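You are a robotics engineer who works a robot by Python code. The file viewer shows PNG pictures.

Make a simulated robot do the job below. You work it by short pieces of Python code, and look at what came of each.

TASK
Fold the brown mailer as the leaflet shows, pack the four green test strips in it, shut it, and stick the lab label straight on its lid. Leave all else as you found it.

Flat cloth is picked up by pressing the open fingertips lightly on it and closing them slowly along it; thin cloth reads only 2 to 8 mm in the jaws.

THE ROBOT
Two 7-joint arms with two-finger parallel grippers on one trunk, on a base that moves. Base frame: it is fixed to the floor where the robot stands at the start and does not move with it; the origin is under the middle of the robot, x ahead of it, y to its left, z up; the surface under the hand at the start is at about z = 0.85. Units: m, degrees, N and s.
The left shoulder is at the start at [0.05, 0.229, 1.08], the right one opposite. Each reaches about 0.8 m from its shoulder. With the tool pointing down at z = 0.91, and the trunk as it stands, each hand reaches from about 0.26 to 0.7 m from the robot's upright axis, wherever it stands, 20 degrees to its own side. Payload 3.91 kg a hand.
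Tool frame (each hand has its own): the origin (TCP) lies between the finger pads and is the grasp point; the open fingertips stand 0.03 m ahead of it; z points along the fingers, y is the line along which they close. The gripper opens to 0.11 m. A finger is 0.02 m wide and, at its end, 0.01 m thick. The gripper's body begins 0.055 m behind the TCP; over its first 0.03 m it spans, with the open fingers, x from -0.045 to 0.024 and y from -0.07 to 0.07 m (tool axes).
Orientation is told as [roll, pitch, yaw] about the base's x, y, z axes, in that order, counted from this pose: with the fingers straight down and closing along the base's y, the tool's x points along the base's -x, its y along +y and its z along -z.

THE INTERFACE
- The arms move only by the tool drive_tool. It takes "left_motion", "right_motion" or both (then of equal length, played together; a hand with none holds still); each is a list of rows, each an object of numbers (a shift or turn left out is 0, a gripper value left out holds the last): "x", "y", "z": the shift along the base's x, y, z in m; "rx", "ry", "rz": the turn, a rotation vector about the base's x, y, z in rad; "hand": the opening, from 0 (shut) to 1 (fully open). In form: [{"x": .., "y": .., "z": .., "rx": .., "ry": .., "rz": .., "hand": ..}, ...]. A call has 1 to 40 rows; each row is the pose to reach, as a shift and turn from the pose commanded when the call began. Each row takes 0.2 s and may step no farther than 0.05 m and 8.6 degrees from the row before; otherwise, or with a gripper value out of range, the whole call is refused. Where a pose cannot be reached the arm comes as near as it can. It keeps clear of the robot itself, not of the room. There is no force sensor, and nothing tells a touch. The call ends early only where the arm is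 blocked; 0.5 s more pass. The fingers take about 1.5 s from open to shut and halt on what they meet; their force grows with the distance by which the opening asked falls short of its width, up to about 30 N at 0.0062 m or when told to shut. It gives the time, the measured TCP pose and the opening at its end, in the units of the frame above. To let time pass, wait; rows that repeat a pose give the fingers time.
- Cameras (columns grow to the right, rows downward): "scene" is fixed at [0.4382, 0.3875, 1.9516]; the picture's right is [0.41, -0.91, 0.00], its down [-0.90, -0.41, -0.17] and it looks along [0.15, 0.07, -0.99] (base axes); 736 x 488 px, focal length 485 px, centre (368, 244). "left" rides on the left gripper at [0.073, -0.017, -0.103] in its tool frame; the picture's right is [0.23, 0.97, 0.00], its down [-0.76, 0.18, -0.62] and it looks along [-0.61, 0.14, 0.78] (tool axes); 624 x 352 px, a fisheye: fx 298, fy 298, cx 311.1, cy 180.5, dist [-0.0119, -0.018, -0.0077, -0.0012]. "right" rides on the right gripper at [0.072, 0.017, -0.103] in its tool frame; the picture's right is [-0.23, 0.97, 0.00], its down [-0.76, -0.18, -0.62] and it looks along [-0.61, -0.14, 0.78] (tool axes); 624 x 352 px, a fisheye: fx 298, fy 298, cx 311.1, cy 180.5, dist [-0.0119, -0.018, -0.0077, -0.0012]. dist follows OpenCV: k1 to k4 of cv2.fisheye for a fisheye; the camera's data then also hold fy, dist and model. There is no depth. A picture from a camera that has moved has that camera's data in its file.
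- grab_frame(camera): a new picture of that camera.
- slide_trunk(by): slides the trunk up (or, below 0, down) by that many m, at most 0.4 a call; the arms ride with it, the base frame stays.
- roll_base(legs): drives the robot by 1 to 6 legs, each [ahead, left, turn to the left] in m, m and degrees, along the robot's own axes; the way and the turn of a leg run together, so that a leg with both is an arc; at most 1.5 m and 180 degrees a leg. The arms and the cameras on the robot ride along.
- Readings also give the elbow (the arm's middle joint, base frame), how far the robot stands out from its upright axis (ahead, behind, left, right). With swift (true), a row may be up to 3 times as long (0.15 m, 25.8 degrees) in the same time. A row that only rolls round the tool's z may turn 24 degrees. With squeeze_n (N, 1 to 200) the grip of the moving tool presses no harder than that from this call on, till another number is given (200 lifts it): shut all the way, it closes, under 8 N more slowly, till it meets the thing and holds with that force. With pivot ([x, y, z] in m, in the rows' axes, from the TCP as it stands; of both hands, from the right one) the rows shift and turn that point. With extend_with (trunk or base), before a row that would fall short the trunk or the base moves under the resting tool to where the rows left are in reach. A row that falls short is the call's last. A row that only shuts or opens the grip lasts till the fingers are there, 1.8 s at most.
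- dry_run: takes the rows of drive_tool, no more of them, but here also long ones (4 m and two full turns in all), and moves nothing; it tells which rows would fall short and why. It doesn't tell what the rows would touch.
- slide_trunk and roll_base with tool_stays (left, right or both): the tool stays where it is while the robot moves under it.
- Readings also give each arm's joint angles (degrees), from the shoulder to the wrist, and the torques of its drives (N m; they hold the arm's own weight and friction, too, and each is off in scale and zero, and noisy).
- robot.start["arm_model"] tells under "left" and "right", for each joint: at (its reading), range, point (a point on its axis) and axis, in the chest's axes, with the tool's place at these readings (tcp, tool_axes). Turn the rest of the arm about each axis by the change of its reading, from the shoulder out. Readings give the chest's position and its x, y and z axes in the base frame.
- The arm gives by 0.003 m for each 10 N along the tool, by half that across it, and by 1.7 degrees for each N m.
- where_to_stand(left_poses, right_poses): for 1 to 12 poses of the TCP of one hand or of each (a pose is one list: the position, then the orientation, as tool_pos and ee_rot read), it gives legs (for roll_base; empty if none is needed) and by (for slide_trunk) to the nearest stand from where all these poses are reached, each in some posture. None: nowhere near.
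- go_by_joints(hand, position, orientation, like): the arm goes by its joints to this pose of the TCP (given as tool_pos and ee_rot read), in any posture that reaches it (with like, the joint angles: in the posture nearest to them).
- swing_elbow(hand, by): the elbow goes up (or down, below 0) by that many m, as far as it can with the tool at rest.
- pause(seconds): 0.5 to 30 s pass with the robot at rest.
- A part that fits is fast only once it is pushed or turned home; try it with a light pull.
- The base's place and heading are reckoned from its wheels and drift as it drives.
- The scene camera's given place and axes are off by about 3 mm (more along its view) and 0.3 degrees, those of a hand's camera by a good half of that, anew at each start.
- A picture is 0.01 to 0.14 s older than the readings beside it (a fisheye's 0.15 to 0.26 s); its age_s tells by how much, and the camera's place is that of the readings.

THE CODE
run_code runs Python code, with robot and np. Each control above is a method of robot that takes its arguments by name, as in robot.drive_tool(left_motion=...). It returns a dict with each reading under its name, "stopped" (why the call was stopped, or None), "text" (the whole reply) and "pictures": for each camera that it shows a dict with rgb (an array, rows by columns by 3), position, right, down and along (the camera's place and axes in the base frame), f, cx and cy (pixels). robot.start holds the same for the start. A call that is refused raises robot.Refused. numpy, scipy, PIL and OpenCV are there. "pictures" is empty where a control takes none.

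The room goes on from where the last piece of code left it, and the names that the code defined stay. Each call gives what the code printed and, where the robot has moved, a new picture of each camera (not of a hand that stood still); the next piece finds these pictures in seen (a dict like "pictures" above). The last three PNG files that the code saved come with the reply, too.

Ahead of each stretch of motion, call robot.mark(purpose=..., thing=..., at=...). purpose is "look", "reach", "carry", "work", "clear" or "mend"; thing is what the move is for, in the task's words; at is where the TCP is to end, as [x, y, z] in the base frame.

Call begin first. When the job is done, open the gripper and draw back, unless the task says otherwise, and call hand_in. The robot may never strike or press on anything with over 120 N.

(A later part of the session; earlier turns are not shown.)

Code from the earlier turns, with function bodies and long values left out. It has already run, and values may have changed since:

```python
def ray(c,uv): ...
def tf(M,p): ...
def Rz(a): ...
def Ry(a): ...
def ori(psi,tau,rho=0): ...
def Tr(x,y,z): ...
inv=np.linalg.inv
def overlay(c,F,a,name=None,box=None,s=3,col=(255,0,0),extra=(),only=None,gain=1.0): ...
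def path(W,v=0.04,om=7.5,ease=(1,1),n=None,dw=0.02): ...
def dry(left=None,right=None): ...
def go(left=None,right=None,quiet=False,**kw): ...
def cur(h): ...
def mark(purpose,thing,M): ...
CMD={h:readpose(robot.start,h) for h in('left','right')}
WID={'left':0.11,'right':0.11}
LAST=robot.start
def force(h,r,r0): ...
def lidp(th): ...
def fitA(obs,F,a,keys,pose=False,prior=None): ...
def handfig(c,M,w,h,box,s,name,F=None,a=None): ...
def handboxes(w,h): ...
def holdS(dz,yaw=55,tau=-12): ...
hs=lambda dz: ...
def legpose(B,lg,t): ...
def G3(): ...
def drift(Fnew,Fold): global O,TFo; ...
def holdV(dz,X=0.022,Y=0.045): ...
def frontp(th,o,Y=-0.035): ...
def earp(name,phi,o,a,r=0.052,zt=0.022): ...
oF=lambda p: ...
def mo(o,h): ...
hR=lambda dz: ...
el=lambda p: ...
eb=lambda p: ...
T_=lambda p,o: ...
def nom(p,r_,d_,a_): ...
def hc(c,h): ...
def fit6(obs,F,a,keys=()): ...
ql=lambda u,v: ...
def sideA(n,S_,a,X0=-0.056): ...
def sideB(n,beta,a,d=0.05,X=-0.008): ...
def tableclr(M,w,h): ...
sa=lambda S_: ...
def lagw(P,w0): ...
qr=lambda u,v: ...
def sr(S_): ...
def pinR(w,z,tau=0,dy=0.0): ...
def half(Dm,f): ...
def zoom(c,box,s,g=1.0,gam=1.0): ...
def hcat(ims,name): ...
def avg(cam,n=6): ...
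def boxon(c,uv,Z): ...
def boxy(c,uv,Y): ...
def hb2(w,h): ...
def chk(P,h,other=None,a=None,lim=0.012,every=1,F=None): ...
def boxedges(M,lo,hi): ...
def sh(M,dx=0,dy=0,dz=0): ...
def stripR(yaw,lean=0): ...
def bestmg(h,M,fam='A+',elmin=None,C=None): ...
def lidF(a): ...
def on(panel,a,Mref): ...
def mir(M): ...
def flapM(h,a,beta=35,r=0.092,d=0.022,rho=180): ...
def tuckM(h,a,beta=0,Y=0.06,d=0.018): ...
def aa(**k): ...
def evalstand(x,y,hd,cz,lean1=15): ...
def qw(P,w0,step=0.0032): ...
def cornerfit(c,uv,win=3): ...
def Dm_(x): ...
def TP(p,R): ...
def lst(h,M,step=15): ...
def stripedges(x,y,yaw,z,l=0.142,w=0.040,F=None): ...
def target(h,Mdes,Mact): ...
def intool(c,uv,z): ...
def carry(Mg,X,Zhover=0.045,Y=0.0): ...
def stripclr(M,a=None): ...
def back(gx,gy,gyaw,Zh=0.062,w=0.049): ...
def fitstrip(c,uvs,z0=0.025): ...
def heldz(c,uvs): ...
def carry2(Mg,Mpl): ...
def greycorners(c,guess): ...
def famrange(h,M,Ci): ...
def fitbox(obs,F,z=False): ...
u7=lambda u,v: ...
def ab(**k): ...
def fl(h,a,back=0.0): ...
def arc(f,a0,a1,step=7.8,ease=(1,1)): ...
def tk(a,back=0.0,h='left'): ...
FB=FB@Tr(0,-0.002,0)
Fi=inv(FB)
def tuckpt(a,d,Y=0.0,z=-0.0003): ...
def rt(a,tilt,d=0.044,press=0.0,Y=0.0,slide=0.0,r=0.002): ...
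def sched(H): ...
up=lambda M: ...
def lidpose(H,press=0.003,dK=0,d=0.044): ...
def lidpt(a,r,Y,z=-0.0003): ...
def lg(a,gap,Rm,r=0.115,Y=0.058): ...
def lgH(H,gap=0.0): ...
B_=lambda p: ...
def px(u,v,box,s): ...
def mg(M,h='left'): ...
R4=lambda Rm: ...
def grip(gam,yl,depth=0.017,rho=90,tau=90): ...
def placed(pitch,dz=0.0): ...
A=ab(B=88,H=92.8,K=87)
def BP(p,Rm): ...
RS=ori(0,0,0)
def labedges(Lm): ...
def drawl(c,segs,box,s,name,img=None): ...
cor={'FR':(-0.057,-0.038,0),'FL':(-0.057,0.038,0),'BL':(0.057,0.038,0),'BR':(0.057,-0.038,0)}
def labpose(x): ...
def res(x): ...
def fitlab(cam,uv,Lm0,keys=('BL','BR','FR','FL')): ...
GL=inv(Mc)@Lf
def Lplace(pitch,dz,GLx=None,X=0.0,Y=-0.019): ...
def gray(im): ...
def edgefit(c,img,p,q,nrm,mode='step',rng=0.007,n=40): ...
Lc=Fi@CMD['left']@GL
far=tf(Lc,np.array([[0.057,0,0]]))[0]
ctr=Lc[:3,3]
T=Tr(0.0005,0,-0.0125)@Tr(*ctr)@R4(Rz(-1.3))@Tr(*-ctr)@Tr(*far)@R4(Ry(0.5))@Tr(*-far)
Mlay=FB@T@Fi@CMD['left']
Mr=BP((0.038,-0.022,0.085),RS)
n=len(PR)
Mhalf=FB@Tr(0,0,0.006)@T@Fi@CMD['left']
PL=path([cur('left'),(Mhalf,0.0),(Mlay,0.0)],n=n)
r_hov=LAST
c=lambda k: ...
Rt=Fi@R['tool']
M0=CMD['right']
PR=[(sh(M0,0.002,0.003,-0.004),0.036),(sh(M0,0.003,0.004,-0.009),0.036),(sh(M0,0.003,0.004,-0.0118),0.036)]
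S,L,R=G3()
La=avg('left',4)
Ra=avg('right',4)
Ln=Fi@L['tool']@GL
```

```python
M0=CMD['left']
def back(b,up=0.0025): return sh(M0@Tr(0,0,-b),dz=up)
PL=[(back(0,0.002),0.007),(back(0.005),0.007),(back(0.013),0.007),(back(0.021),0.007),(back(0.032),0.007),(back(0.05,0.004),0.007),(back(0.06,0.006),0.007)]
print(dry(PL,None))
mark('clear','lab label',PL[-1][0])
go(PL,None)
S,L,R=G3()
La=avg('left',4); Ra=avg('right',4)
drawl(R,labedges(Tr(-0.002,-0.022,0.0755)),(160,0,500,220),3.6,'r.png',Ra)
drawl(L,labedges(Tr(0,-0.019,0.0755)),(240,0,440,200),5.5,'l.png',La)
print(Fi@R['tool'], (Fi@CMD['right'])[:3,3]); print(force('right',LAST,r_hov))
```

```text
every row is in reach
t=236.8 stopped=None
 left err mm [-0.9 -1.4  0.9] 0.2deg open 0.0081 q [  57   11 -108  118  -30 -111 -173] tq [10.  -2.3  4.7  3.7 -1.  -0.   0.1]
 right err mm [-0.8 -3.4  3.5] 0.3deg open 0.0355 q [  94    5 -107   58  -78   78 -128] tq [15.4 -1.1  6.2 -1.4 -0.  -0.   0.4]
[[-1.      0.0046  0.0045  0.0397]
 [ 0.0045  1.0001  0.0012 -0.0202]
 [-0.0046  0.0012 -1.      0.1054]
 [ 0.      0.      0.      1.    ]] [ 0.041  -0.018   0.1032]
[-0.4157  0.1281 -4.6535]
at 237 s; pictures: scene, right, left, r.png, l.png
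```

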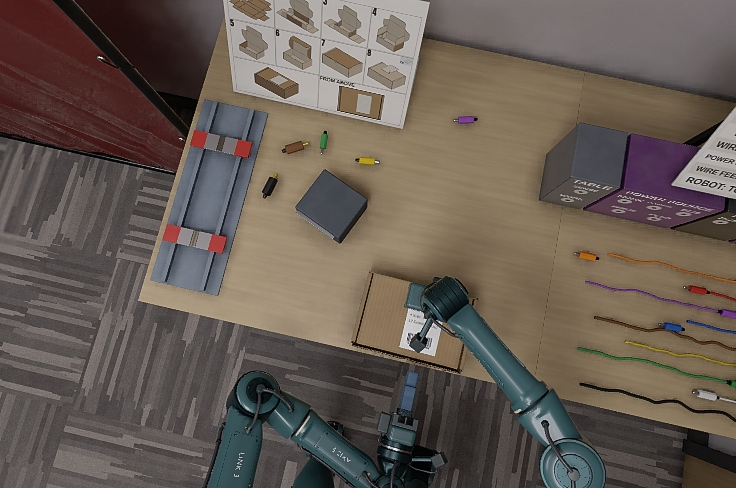

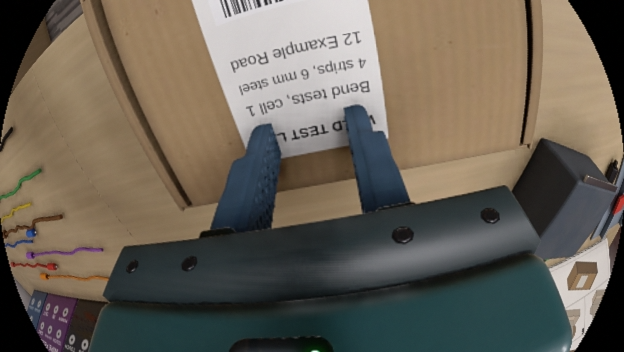

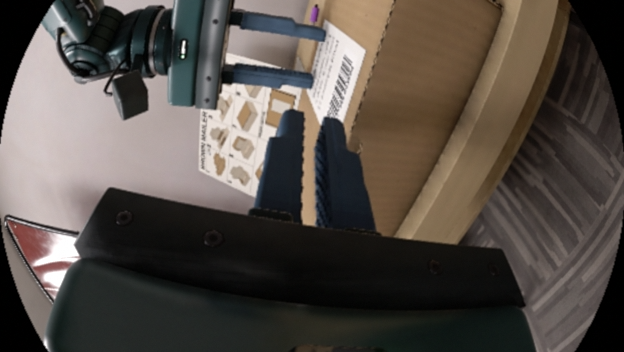

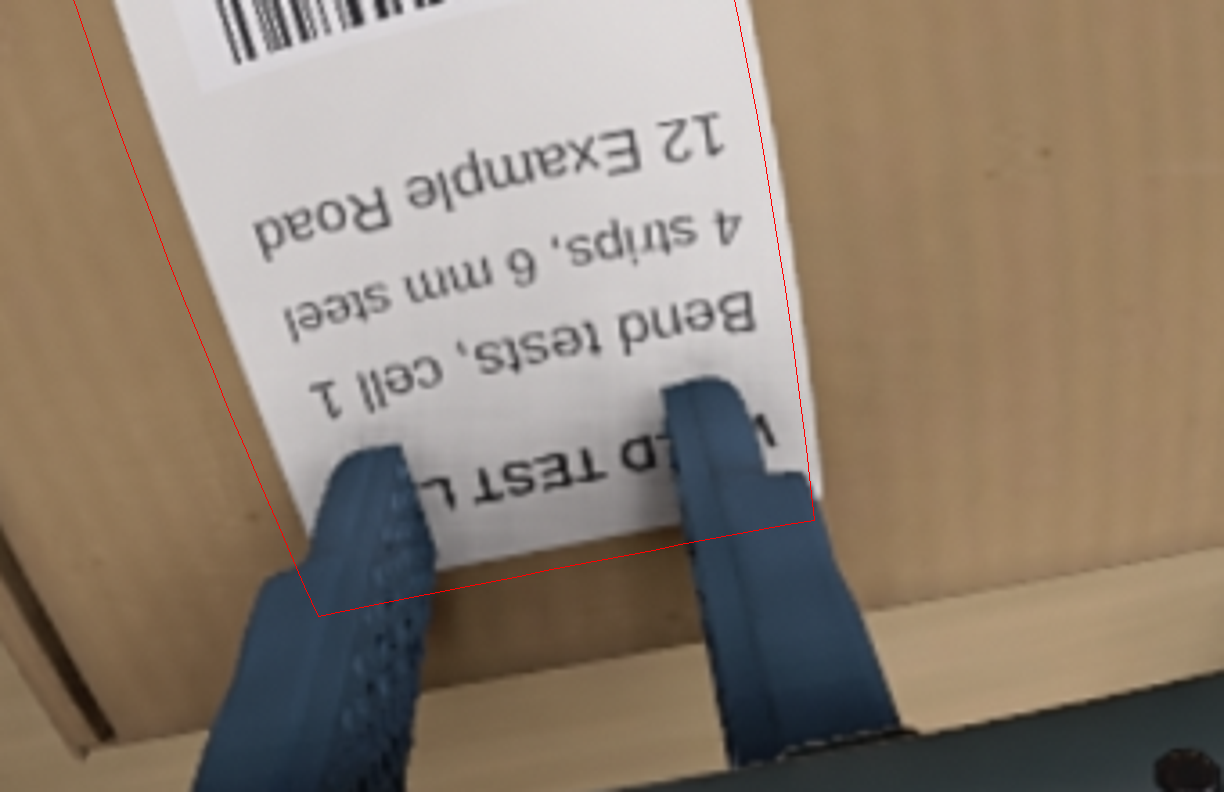

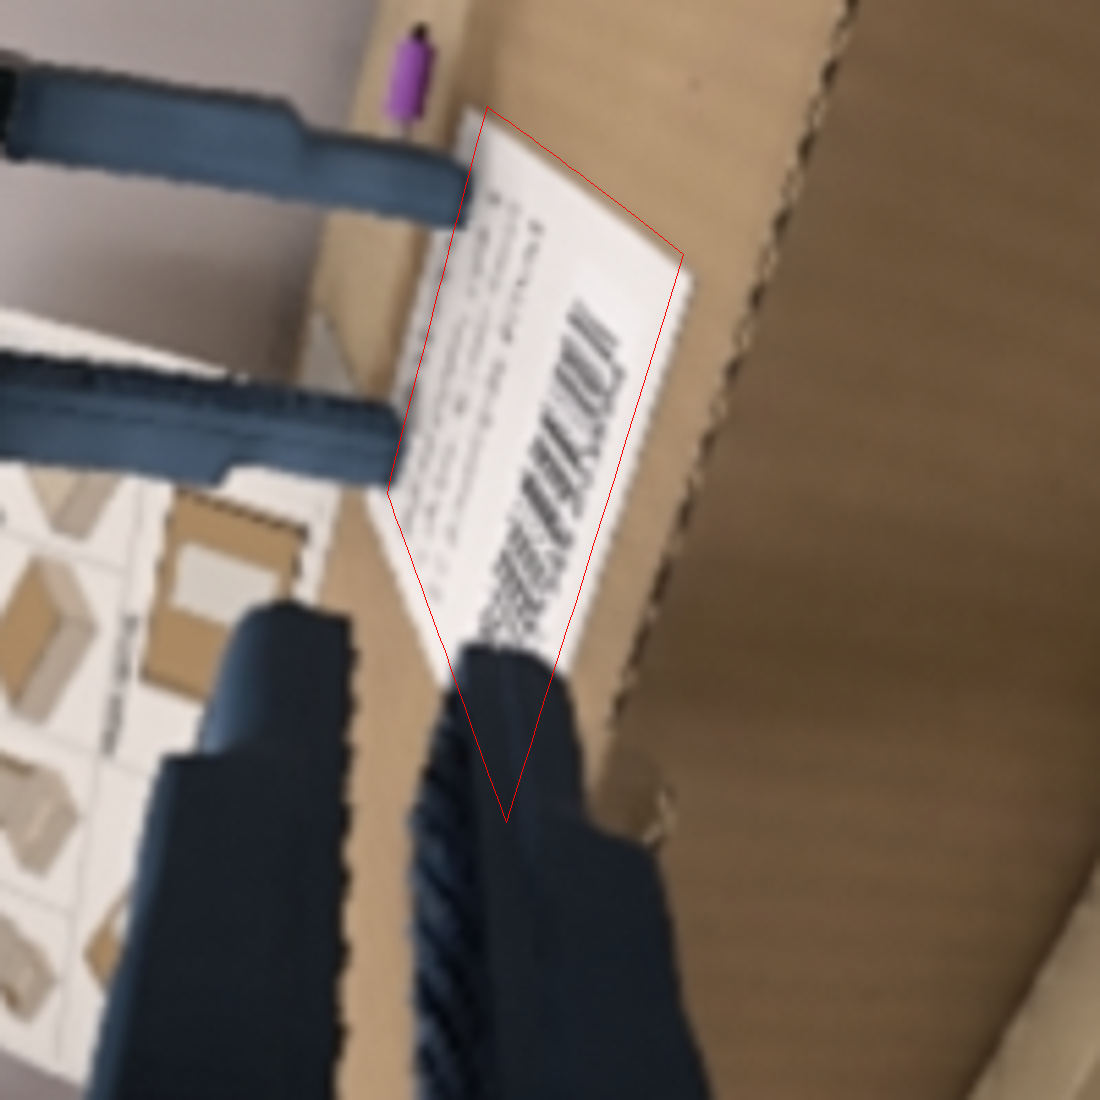

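```python
def RP(X,Z,w=0.036): return (BP((X,-0.018,Z),RS),w)
PR=[RP(0.041,0.0698),RP(0.041,0.0692),RP(0.041,0.0692),
    RP(0.040,0.079),RP(0.022,0.087),RP(0.002,0.081),RP(0.0,0.071),RP(0.0,0.0684),RP(0.0,0.0684),RP(0.0,0.0684),
    RP(-0.001,0.078),RP(-0.02,0.086),RP(-0.039,0.080),RP(-0.041,0.070),RP(-0.041,0.0676),RP(-0.041,0.0676),RP(-0.041,0.0676)]
Mpark=BP((-0.125,0.13,0.17),ori(-25,80,90))
PLp=qw(path([cur('left'),(BP((-0.118,0.03,0.135),ori(-8,82,90)),0.04),(Mpark,0.11)],v=0.03),WID['left'])
print(len(PLp))
PL=PLp+[PLp[-1]]*(len(PR)-len(PLp))
d=dry(PL,PR); print(d)
chk(PL,'left',other=PR,a=A,lim=0.03,every=2)
```

```text
8
left hand would fall short: row 5, 6, 7, 8, 9, 10, 11, 12, 13, 14, 15, 16, 17 (row 5: joint 4 at its end (1 is at the shoulder); short by 0.007 m and 1.0 degrees; the last pose is in reach with the trunk moved by 0.05 m; with extend_with the robot looks for a place from which the rows are in reach)
 0 tip [-0.105 -0.008  0.111] w 0.013 {} mg 22 hh (0.0756, 'fm/cam')
 2 tip [-0.118  0.033  0.136] w 0.042 {} mg 9 hh (0.0605, 'fm/cam')
 4 tip [-0.125  0.077  0.155] w 0.073 {} mg -10 hh (0.0618, 'fm/cam')
 6 tip [-0.126  0.119  0.168] w 0.103 {} mg -10 hh (0.0875, 'fm/cam')
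 8 tip [-0.125  0.13   0.17 ] w 0.110 {} mg -10 hh (0.097, 'fm/cam')
10 tip [-0.125  0.13   0.17 ] w 0.110 {} mg -10 hh (0.0969, 'fm/cam')
12 tip [-0.125  0.13   0.17 ] w 0.110 {} mg -10 hh (0.0948, 'fm/body')
14 tip [-0.125  0.13   0.17 ] w 0.110 {} mg -10 hh (0.0951, 'fm/wrist')
16 tip [-0.125  0.13   0.17 ] w 0.110 {} mg -10 hh (0.0951, 'fm/wrist')
at 237 s; pictures: scene
```

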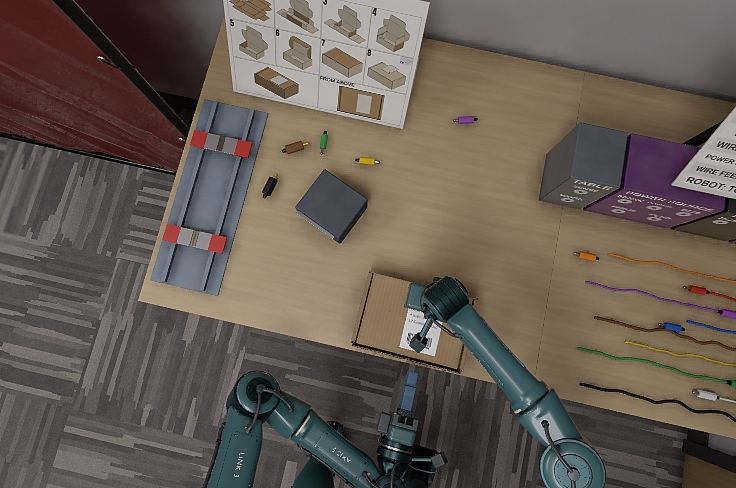

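```python
Mpark=BP((-0.14,0.10,0.115),ori(-48,84,90))
PLp=qw(path([cur('left'),(BP((-0.118,0.025,0.105),ori(-22,83,90)),0.04),(Mpark,0.09)],v=0.03),WID['left'])
print(len(PLp))
PL=PLp+[PLp[-1]]*(len(PR)-len(PLp))
d=dry(PL,PR); print(d)
chk(PLp,'left',other=PR[:len(PLp)],a=A,lim=0.04)
if 'every row' in d:
    mark('work','lab label',PR[-1][0])
    go(PL,PR)
    S,L,R=G3()
    La=avg('left',4); Ra=avg('right',4)
    drawl(R,labedges(Tr(-0.002,-0.020,0.0745)),(100,0,560,240),2.8,'r.png',Ra)
    print(Fi@R['tool'], (Fi@CMD['right'])[:3,3]); print(force('right',LAST,r_hov))
    R_end=R; Ra_end=Ra
```

```text
8
every row is in reach
 0 tip [-0.103 -0.011  0.104] w 0.012 {'fp/front': 26.8, 'fp/tuck': 36.3, 'fp/lid': 36.3} mg 23 hh (0.0811, 'fm/cam')
 1 tip [-0.109  0.002  0.104] w 0.022 {'fp/front': 29.6, 'fp/tuck': 39.4, 'fp/lid': 39.4} mg 18 hh (0.0782, 'fm/cam')
 2 tip [-0.115  0.016  0.105] w 0.034 {'fp/front': 33.6} mg 13 hh (0.0762, 'fm/cam')
 3 tip [-0.121  0.033  0.105] w 0.046 {'fp/front': 38.2} mg 10 hh (0.083, 'fm/cam')
 4 tip [-0.127  0.051  0.107] w 0.058 {} mg 8 hh (0.0805, 'fm/cam')
 5 tip [-0.132  0.071  0.11 ] w 0.072 {} mg 8 hh (0.0703, 'fm/cam')
 6 tip [-0.137  0.09   0.113] w 0.084 {} mg 9 hh (0.0753, 'fm/cam')
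 7 tip [-0.14   0.1    0.115] w 0.090 {} mg 10 hh (0.0829, 'fm/cam')
t=240.3 stopped=None
 left err mm [-1.9 -0.1 -0.5] 0.2deg open 0.0897 q [  78   68 -130  134  -78  -38 -135] tq [ 7.6  1.2  4.2  4.4 -0.4 -0.6  0.1]
 right err mm [-0.1 -2.   5.3] 0.6deg open 0.0355 q [  98   13 -110   84  -80   72 -110] tq [10.6 -2.1  4.3  0.4  0.3  0.   0.5]
[[-1.      0.0053  0.0112 -0.0393]
 [ 0.0053  1.      0.004  -0.0196]
 [-0.0112  0.0041 -0.9999  0.1036]
 [ 0.      0.      0.      1.    ]] [-0.041  -0.018   0.0976]
[ -3.5262   0.7686 -13.7557]
at 240 s; pictures: scene, right, left, r.png
```

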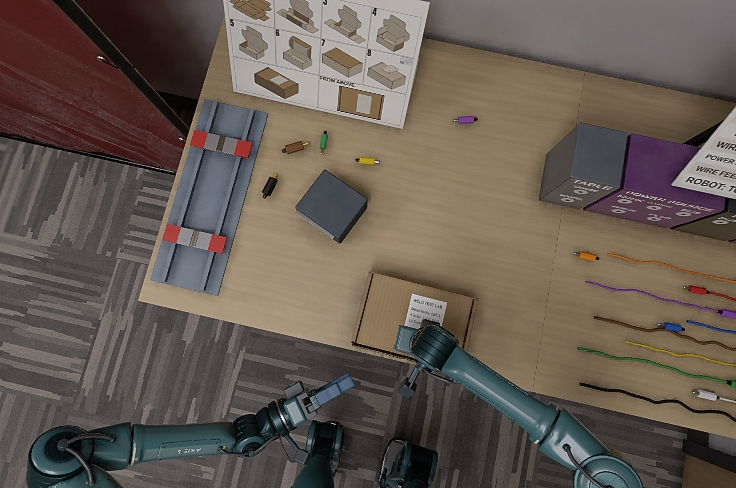

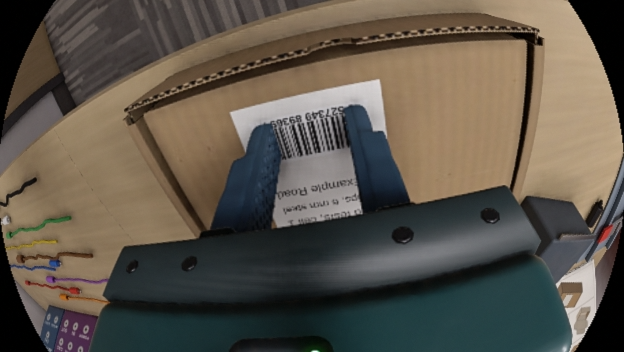

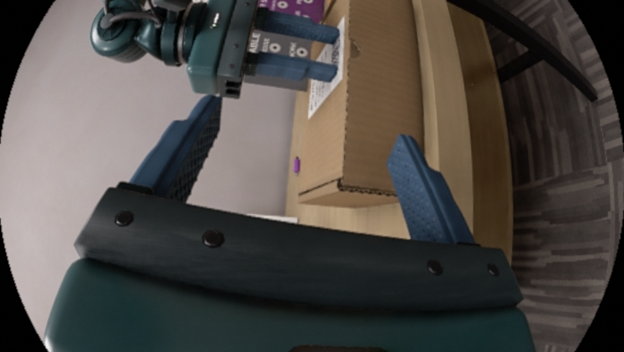

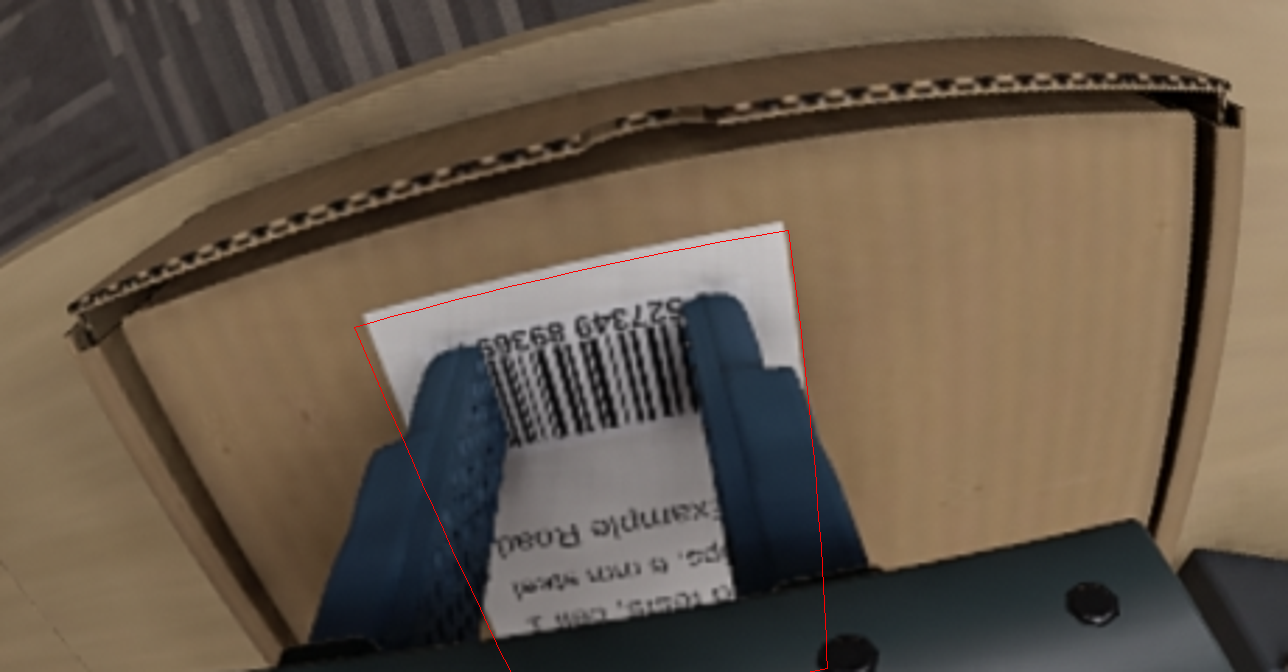

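```python
Sa0=avg('scene',8)
def labmeas(R,Ra):
    a=edgefit(R,Ra,(-0.061,-0.05,0.0745),(-0.061,0.012,0.0745),(1,0,0),'step',0.008)
    b=edgefit(R,Ra,(-0.075,0.03,0.073),(-0.075,0.09,0.073),(1,0,0),'step',0.003)
    return a,b
print(labmeas(R_end,Ra_end))
PR=[RP(-0.040,0.0705),RP(-0.034,0.0712),RP(-0.027,0.0714)]
mark('work','lab label',PR[-1][0])
go(None,PR)
S,L,R=G3(); Ra=avg('right',4); Sa=avg('scene',8)
print(labmeas(R,Ra))
drawl(R,labedges(Tr(-0.002,-0.020,0.0745)),(100,0,560,240),2.8,'r.png',Ra)
hcat([zoom(Sa0,(340,250,500,390),5),zoom(Sa,(340,250,500,390),5)],'s.png')
print(Fi@R['tool'], (Fi@CMD['right'])[:3,3]); print(force('right',LAST,r_hov))
```

```text
((np.float64(0.23), np.float64(0.23), np.float64(0.08)), (np.float64(-1.06), np.float64(-3.37), np.float64(1.13)))
t=241.4 stopped=None
 left err mm [-1.8  0.  -0.3] 0.3deg open 0.0897 q [  78   69 -130  134  -78  -38 -135] tq [ 7.8  1.7  4.1  4.3 -0.5 -0.6  0.1]
 right err mm [-0.  -2.1  2.1] 0.3deg open 0.0355 q [  98   12 -110   80  -79   74 -113] tq [13.6 -1.2  6.5 -3.5 -0.7 -0.1  0.3]
((np.float64(-4.61), np.float64(-0.53), np.float64(0.91)), (np.float64(-2.33), np.float64(0.22), np.float64(0.06)))
[[-1.      0.0065  0.0016 -0.0279]
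 [ 0.0064  1.     -0.0001 -0.0197]
 [-0.0018 -0.0002 -1.      0.1036]
 [ 0.      0.      0.      1.    ]] [-0.027  -0.018   0.1014]
[  4.5575   4.2198 -10.8778]
at 241 s; pictures: scene, right, r.png, s.png
```

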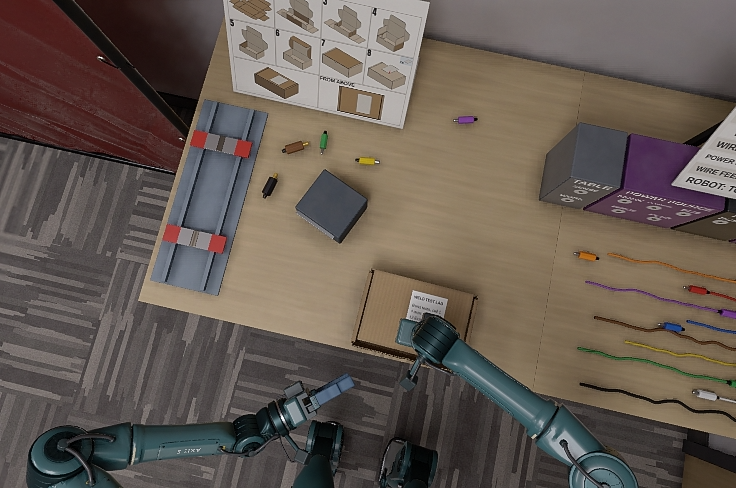

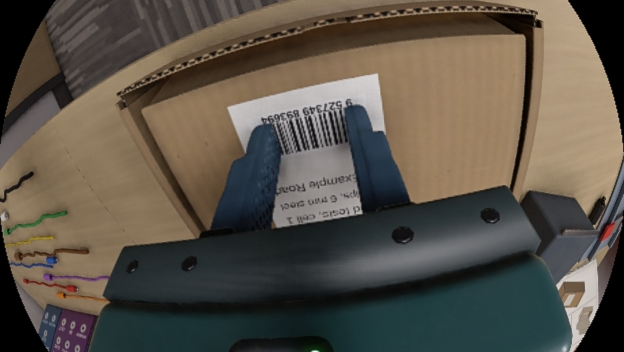

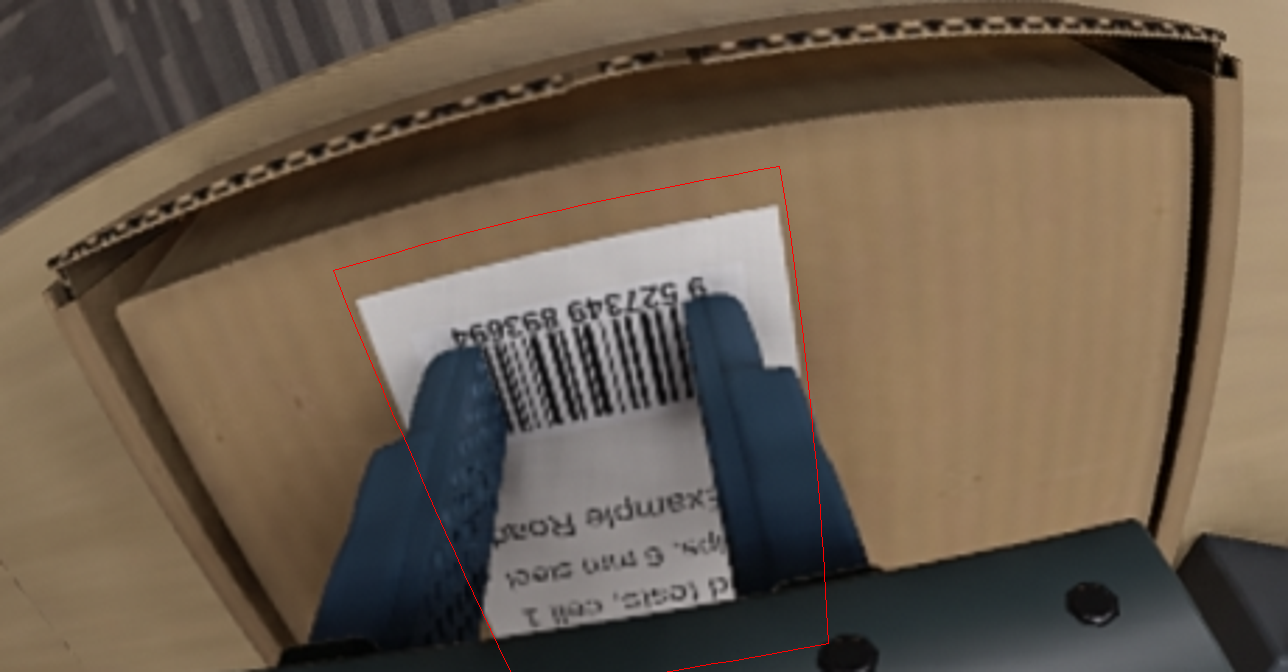

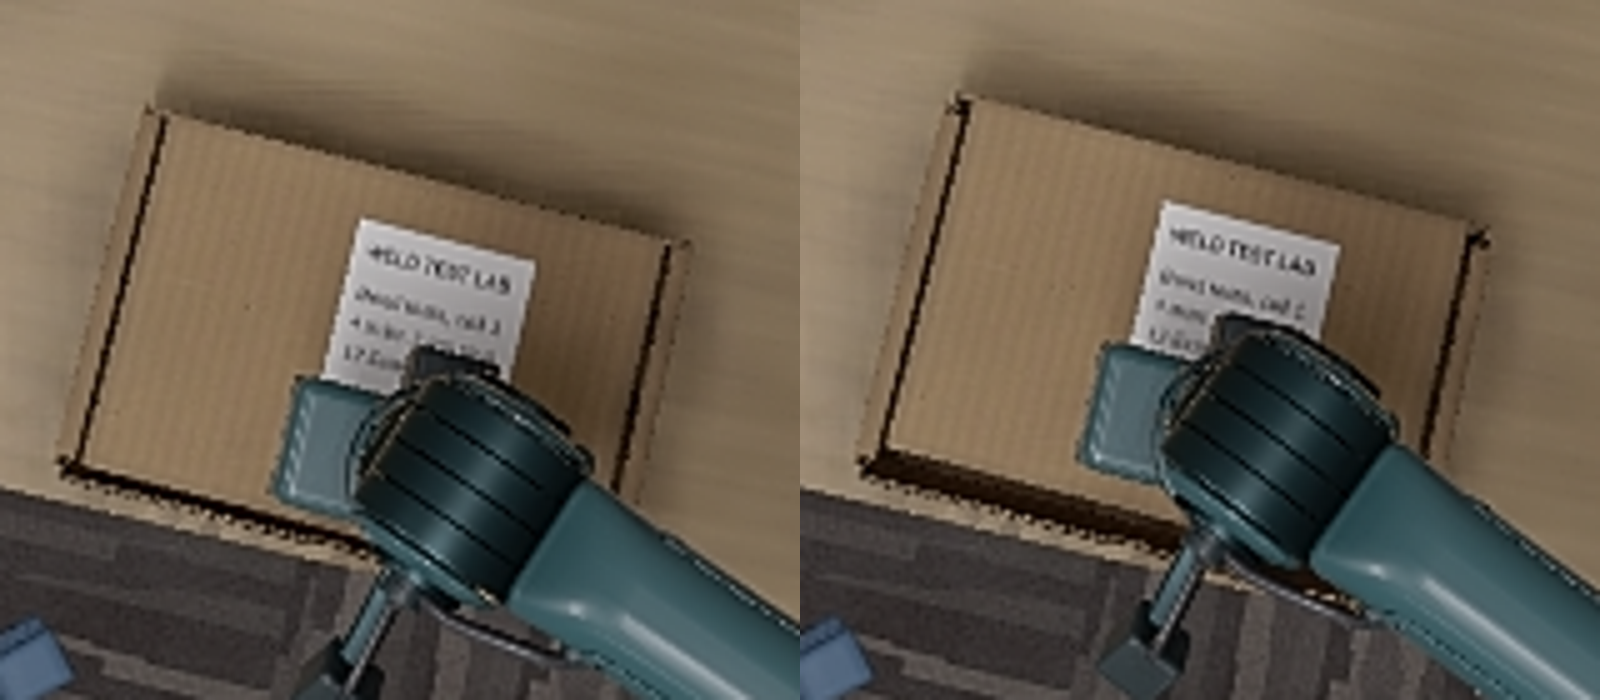

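```python
PR=[RP(-0.030,0.0700),RP(-0.035,0.0692),RP(-0.0385,0.0690)]
mark('mend','lid of the mailer',PR[-1][0])
go(None,PR)
S,L,R=G3(); Ra=avg('right',4); Sa=avg('scene',8)
print(labmeas(R,Ra))
drawl(R,labedges(Tr(-0.002,-0.020,0.0745)),(100,0,560,240),2.8,'r.png',Ra)
hcat([zoom(Sa0,(340,250,500,390),5),zoom(Sa,(340,250,500,390),5)],'s.png')
for im in (Sa0,Sa):
    print('back edge',edgefit(S,im,(0.08,-0.1,0.075),(0.08,0.1,0.075),(-1,0,0),'step',0.008),'front gap',edgefit(S,im,(-0.076,0.03,0.075),(-0.076,0.1,0.075),(-1,0,0),'dark',0.008),'label back',edgefit(S,im,(0.055,-0.055,0.076),(0.055,0.018,0.076),(-1,0,0),'step',0.008))
print(Fi@R['tool'], (Fi@CMD['right'])[:3,3]); print(force('right',LAST,r_hov))
```

```text
t=242.3 stopped=None
 left err mm [-1.9  0.2 -0.2] 0.3deg open 0.0897 q [  78   69 -130  134  -78  -38 -135] tq [ 7.4  1.   4.   4.3 -0.5 -0.6  0.1]
 right err mm [ 2.9 -0.3  5. ] 0.9deg open 0.0356 q [  98   12 -110   84  -80   73 -111] tq [10.5 -2.   4.4  1.8  0.9  0.4  0.5]
((np.float64(2.02), np.float64(-1.64), np.float64(4.18)), (np.float64(-1.72), np.float64(0.22), np.float64(0.05)))
back edge (np.float64(1.42), np.float64(-1.23), np.float64(0.42)) front gap (np.float64(-1.93), np.float64(-0.92), np.float64(0.27)) label back (np.float64(0.07), np.float64(-0.99), np.float64(0.3))
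back edge (np.float64(1.48), np.float64(-1.27), np.float64(0.39)) front gap (np.float64(-1.85), np.float64(-0.84), np.float64(0.31)) label back (np.float64(0.11), np.float64(-0.89), np.float64(0.3))
[[-0.9999  0.0059  0.0155 -0.0378]
 [ 0.0058  1.      0.0036 -0.0187]
 [-0.0156  0.0038 -0.9999  0.1027]
 [ 0.      0.      0.      1.    ]] [-0.0385 -0.018   0.099 ]
[ -7.1995  -1.6419 -11.4915]
at 242 s; pictures: scene, right, r.png, s.png
```

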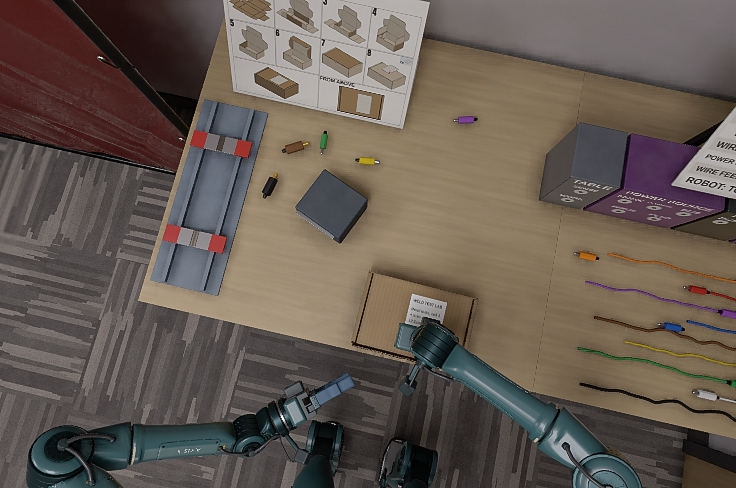

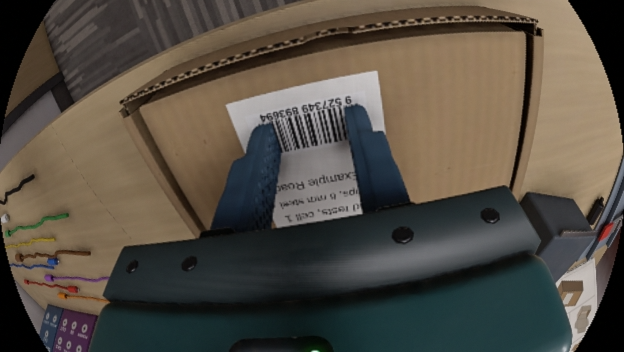

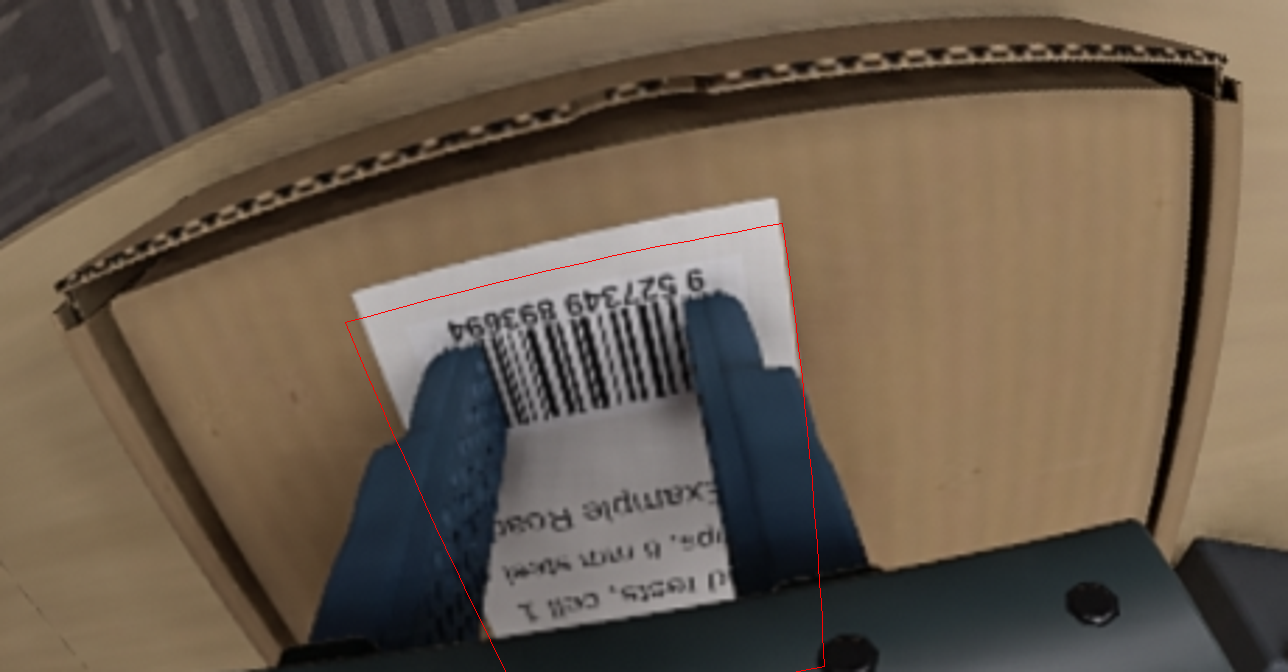

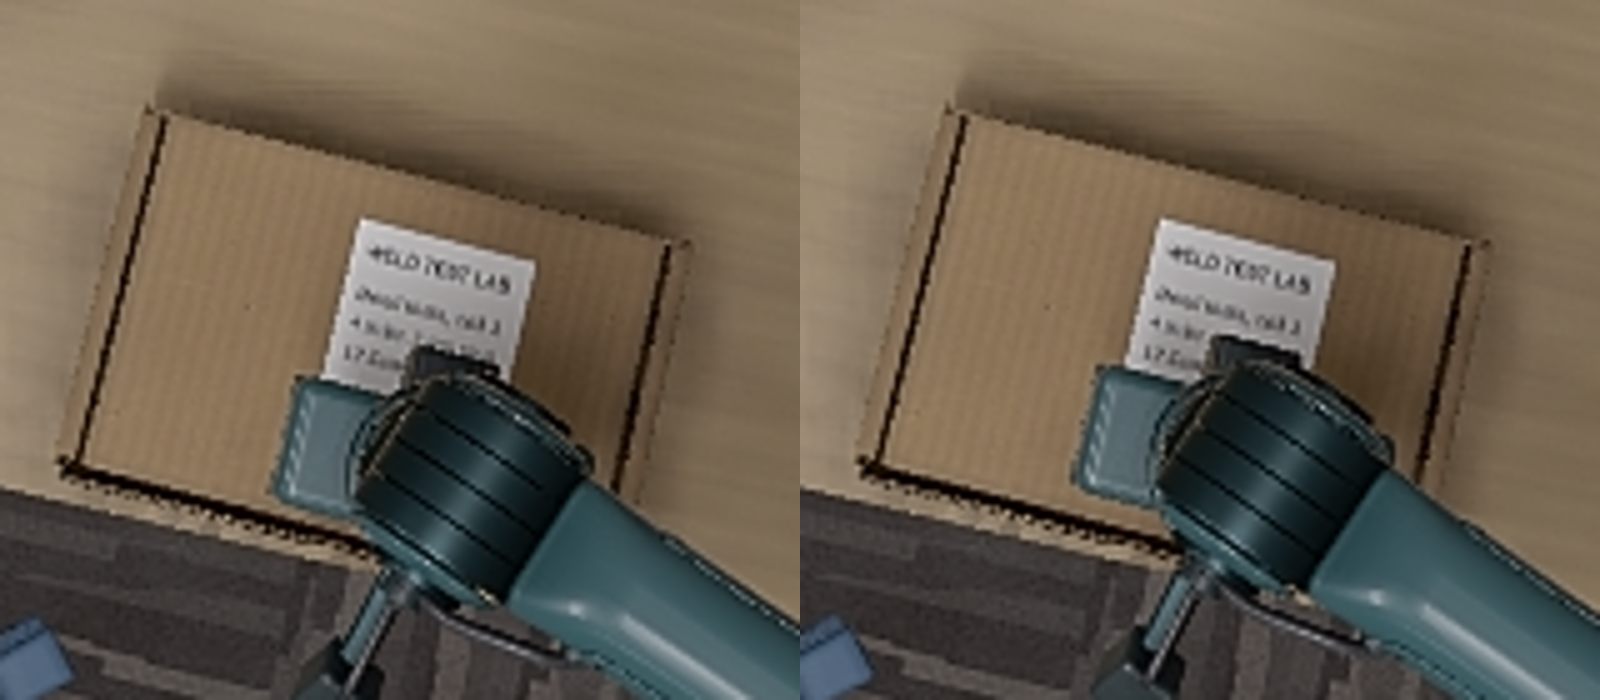

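```python
P0=[RP(-0.0385,0.076),RP(-0.039,0.092)]
Mend=BP((-0.06,-0.16,0.19),RS)
P1=qw(path([P0[-1],(BP((-0.043,-0.04,0.14),RS),0.05),(Mend,0.11)],v=0.04,ease=(0,1)),0.036)
PR=P0+P1
PL=[(CMD['left'],0.11)]*len(PR)
d=dry(PL,PR); print(len(PR),d)
if 'every row' in d:
    mark('clear','lab label',Mend)
    go(PL,PR)
    S,L,R=G3(); Ra=avg('right',4); La=avg('left',4); Sa=avg('scene',16)
    hcat([zoom(Sa,(335,250,500,390),7)],'s.png')
    hcat([zoom(Ra,(300,0,624,220),4)],'r.png')
    hcat([zoom(La,(270,0,450,230),4.5)],'l.png')
    Lt=Tr(-0.002,-0.018,0.0755); c=lambda k:tf(Lt,np.array([cor[k]]))[0]
    print('lid left gap ',edgefit(S,Sa,(-0.07,0.1085,0.075),(0.078,0.1085,0.075),(0,1,0),'dark',0.006))
    print('lid right gap',edgefit(S,Sa,(-0.07,-0.1085,0.075),(0.075,-0.1085,0.075),(0,1,0),'dark',0.006))
    print('back edge',edgefit(S,Sa,(0.08,-0.1,0.075),(0.08,0.1,0.075),(-1,0,0),'step',0.008),'front gap',edgefit(S,Sa,(-0.076,0.03,0.075),(-0.076,0.1,0.075),(-1,0,0),'dark',0.008))
    print('label left ',edgefit(S,Sa,c('FL'),c('BL'),(0,1,0),'step',0.005))
    print('label right',edgefit(S,Sa,c('FR'),c('BR'),(0,1,0),'step',0.005))
    print('label back ',edgefit(S,Sa,c('BR'),c('BL'),(-1,0,0),'step',0.005))
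    print('label front',edgefit(S,Sa,c('FR'),c('FL'),(-1,0,0),'step',0.005))
```

```text
8 every row is in reach
t=244.3 stopped=None
 left err mm [-2.1  0.   0. ] 0.3deg open 0.1095 q [  78   69 -130  134  -78  -38 -135] tq [ 8.   1.5  4.1  4.3 -0.4 -0.6  0.1]
 right err mm [-1.4 -0.1 -0.4] 0.3deg open 0.1096 q [ 113   39 -107  101  -73   84 -120] tq [13.5 -3.9  8.4 -3.  -0.1  0.2  0.4]
lid left gap  (np.float64(2.02), np.float64(-1.0), np.float64(0.16))
lid right gap (np.float64(0.29), np.float64(-1.32), np.float64(0.22))
back edge (np.float64(1.39), np.float64(-1.18), np.float64(0.39)) front gap (np.float64(-1.85), np.float64(-0.87), np.float64(0.32))
label left  (np.float64(0.53), np.float64(-1.08), np.float64(0.31))
label right (np.float64(0.62), np.float64(-1.22), np.float64(0.3))
label back  (np.float64(0.03), np.float64(-0.98), np.float64(0.31))
label front (np.float64(-0.09), np.float64(-1.14), np.float64(0.35))
at 244 s; pictures: scene, right, left, s.png, r.png, l.png
```

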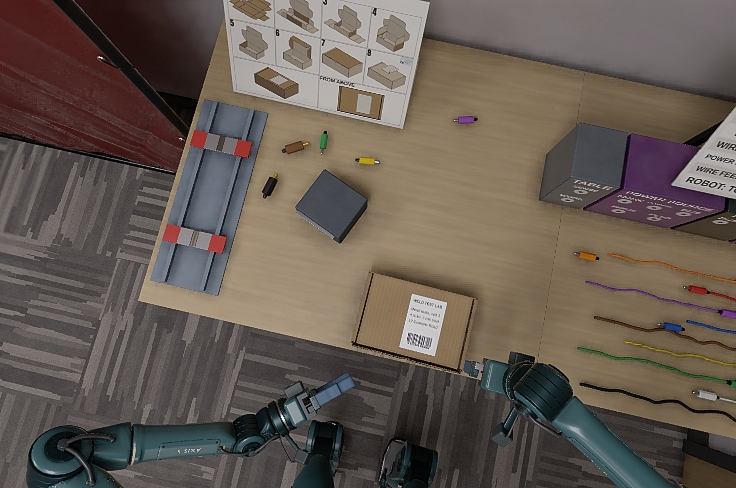

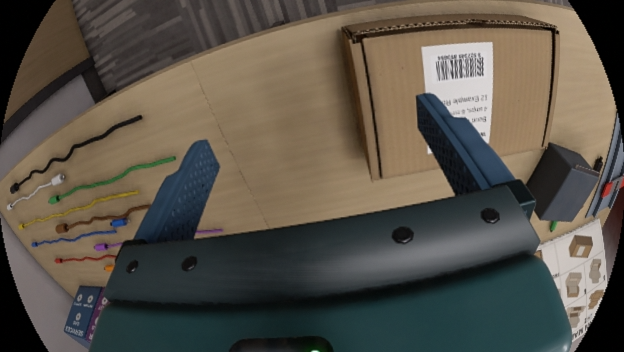

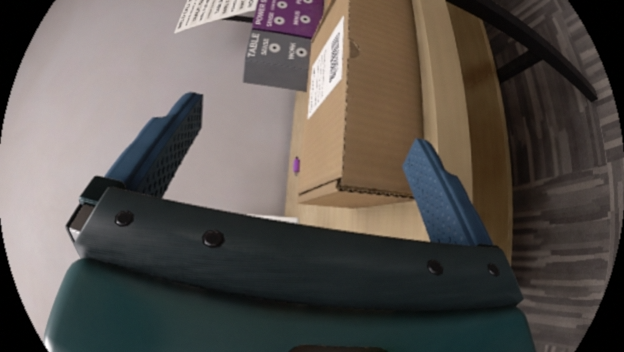

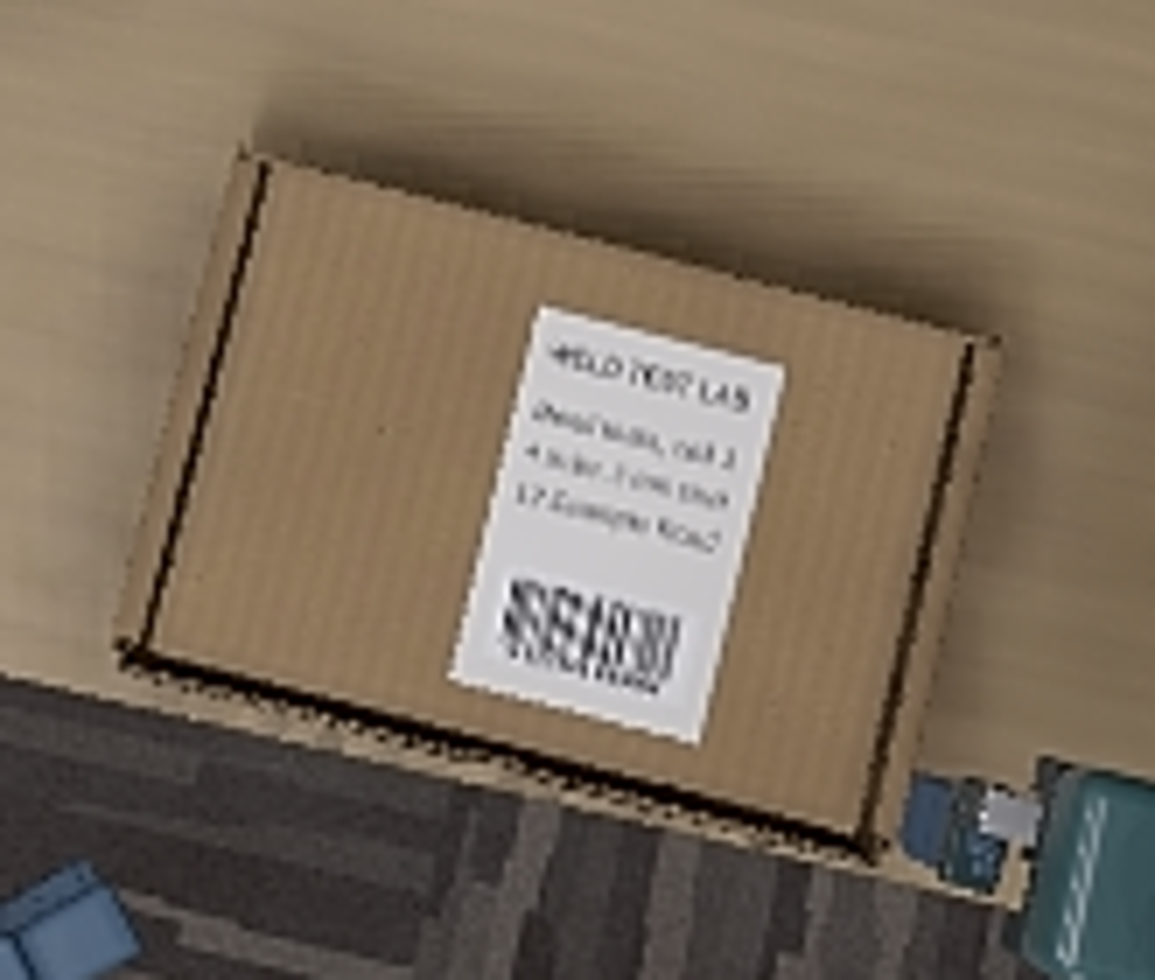

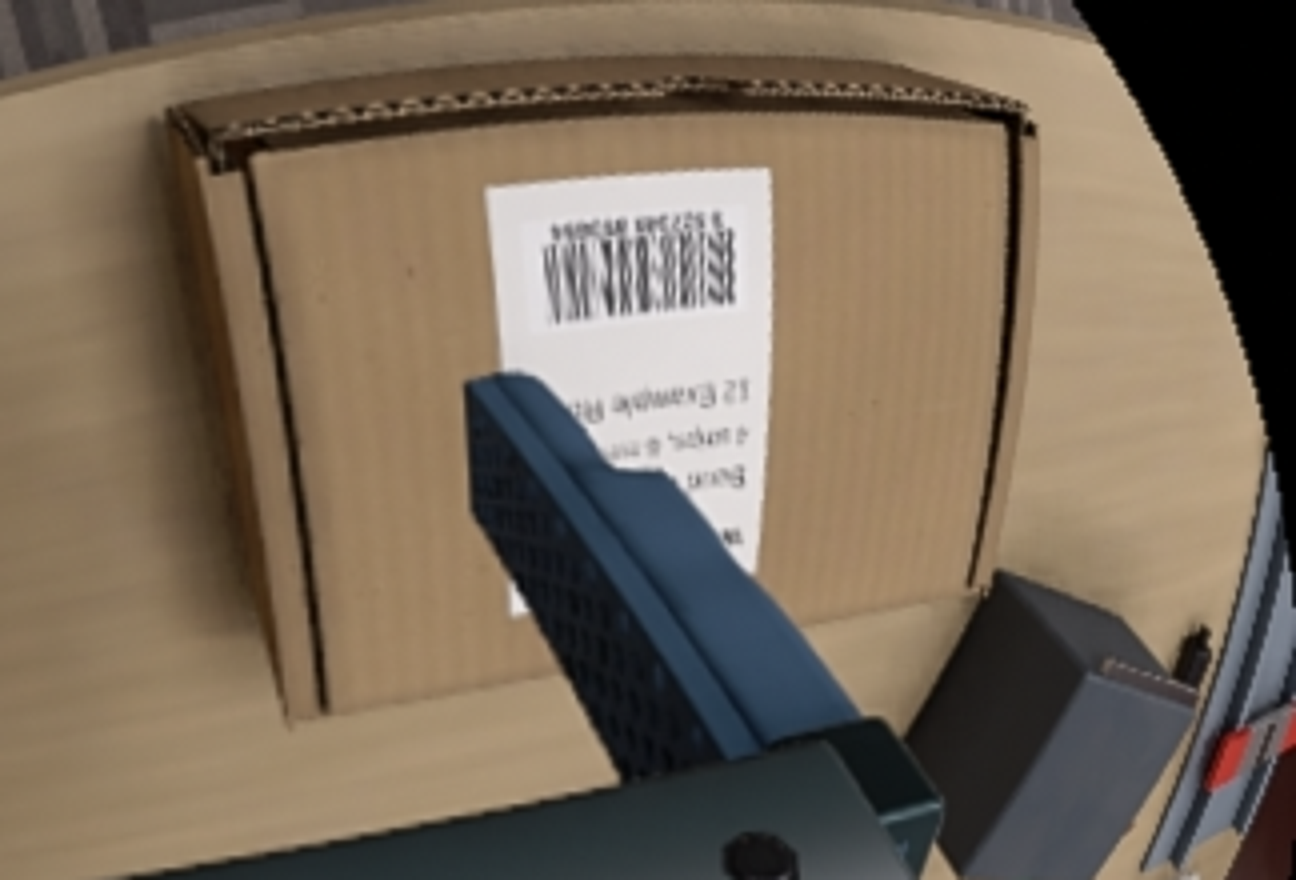

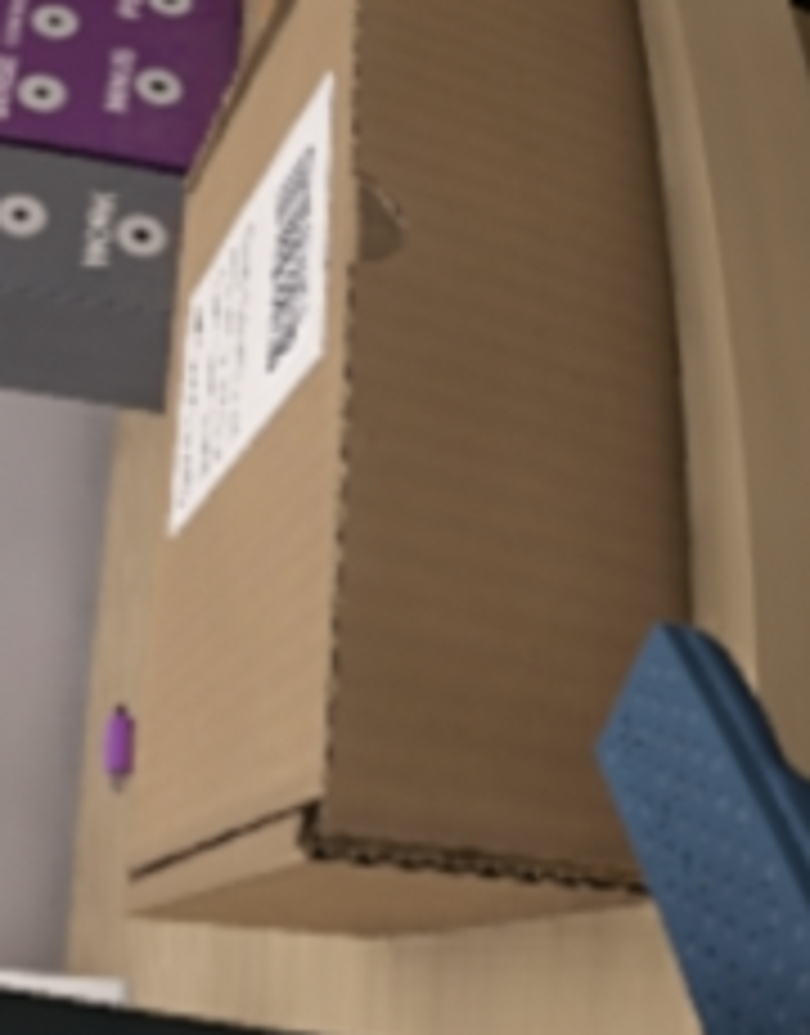

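```python
La0=La; Sa1=Sa
robot.pause(seconds=5)
La=avg('left',4); Sa=avg('scene',12); S,L,R=G3()
print('back edge',edgefit(S,Sa,(0.08,-0.1,0.075),(0.08,0.1,0.075),(-1,0,0),'step',0.008),'front gap',edgefit(S,Sa,(-0.076,0.03,0.075),(-0.076,0.1,0.075),(-1,0,0),'dark',0.008))
s0=robot.start['pictures']['scene']['rgb']
hcat([zoom(np.asarray(s0,float),(100,0,736,460),1.4),zoom(Sa,(100,0,736,460),1.4)],'z.png')
hcat([zoom(La0,(280,120,430,220),6,gam=0.8),zoom(La,(280,120,430,220),6,gam=0.8)],'l.png')
overlay(L,FB,A,'l2.png',(270,0,450,230),4.5)
```

```text
back edge (np.float64(1.39), np.float64(-1.18), np.float64(0.39)) front gap (np.float64(-1.85), np.float64(-0.87), np.float64(0.32))
at 249 s; pictures: scene, z.png, l.png, l2.png
```

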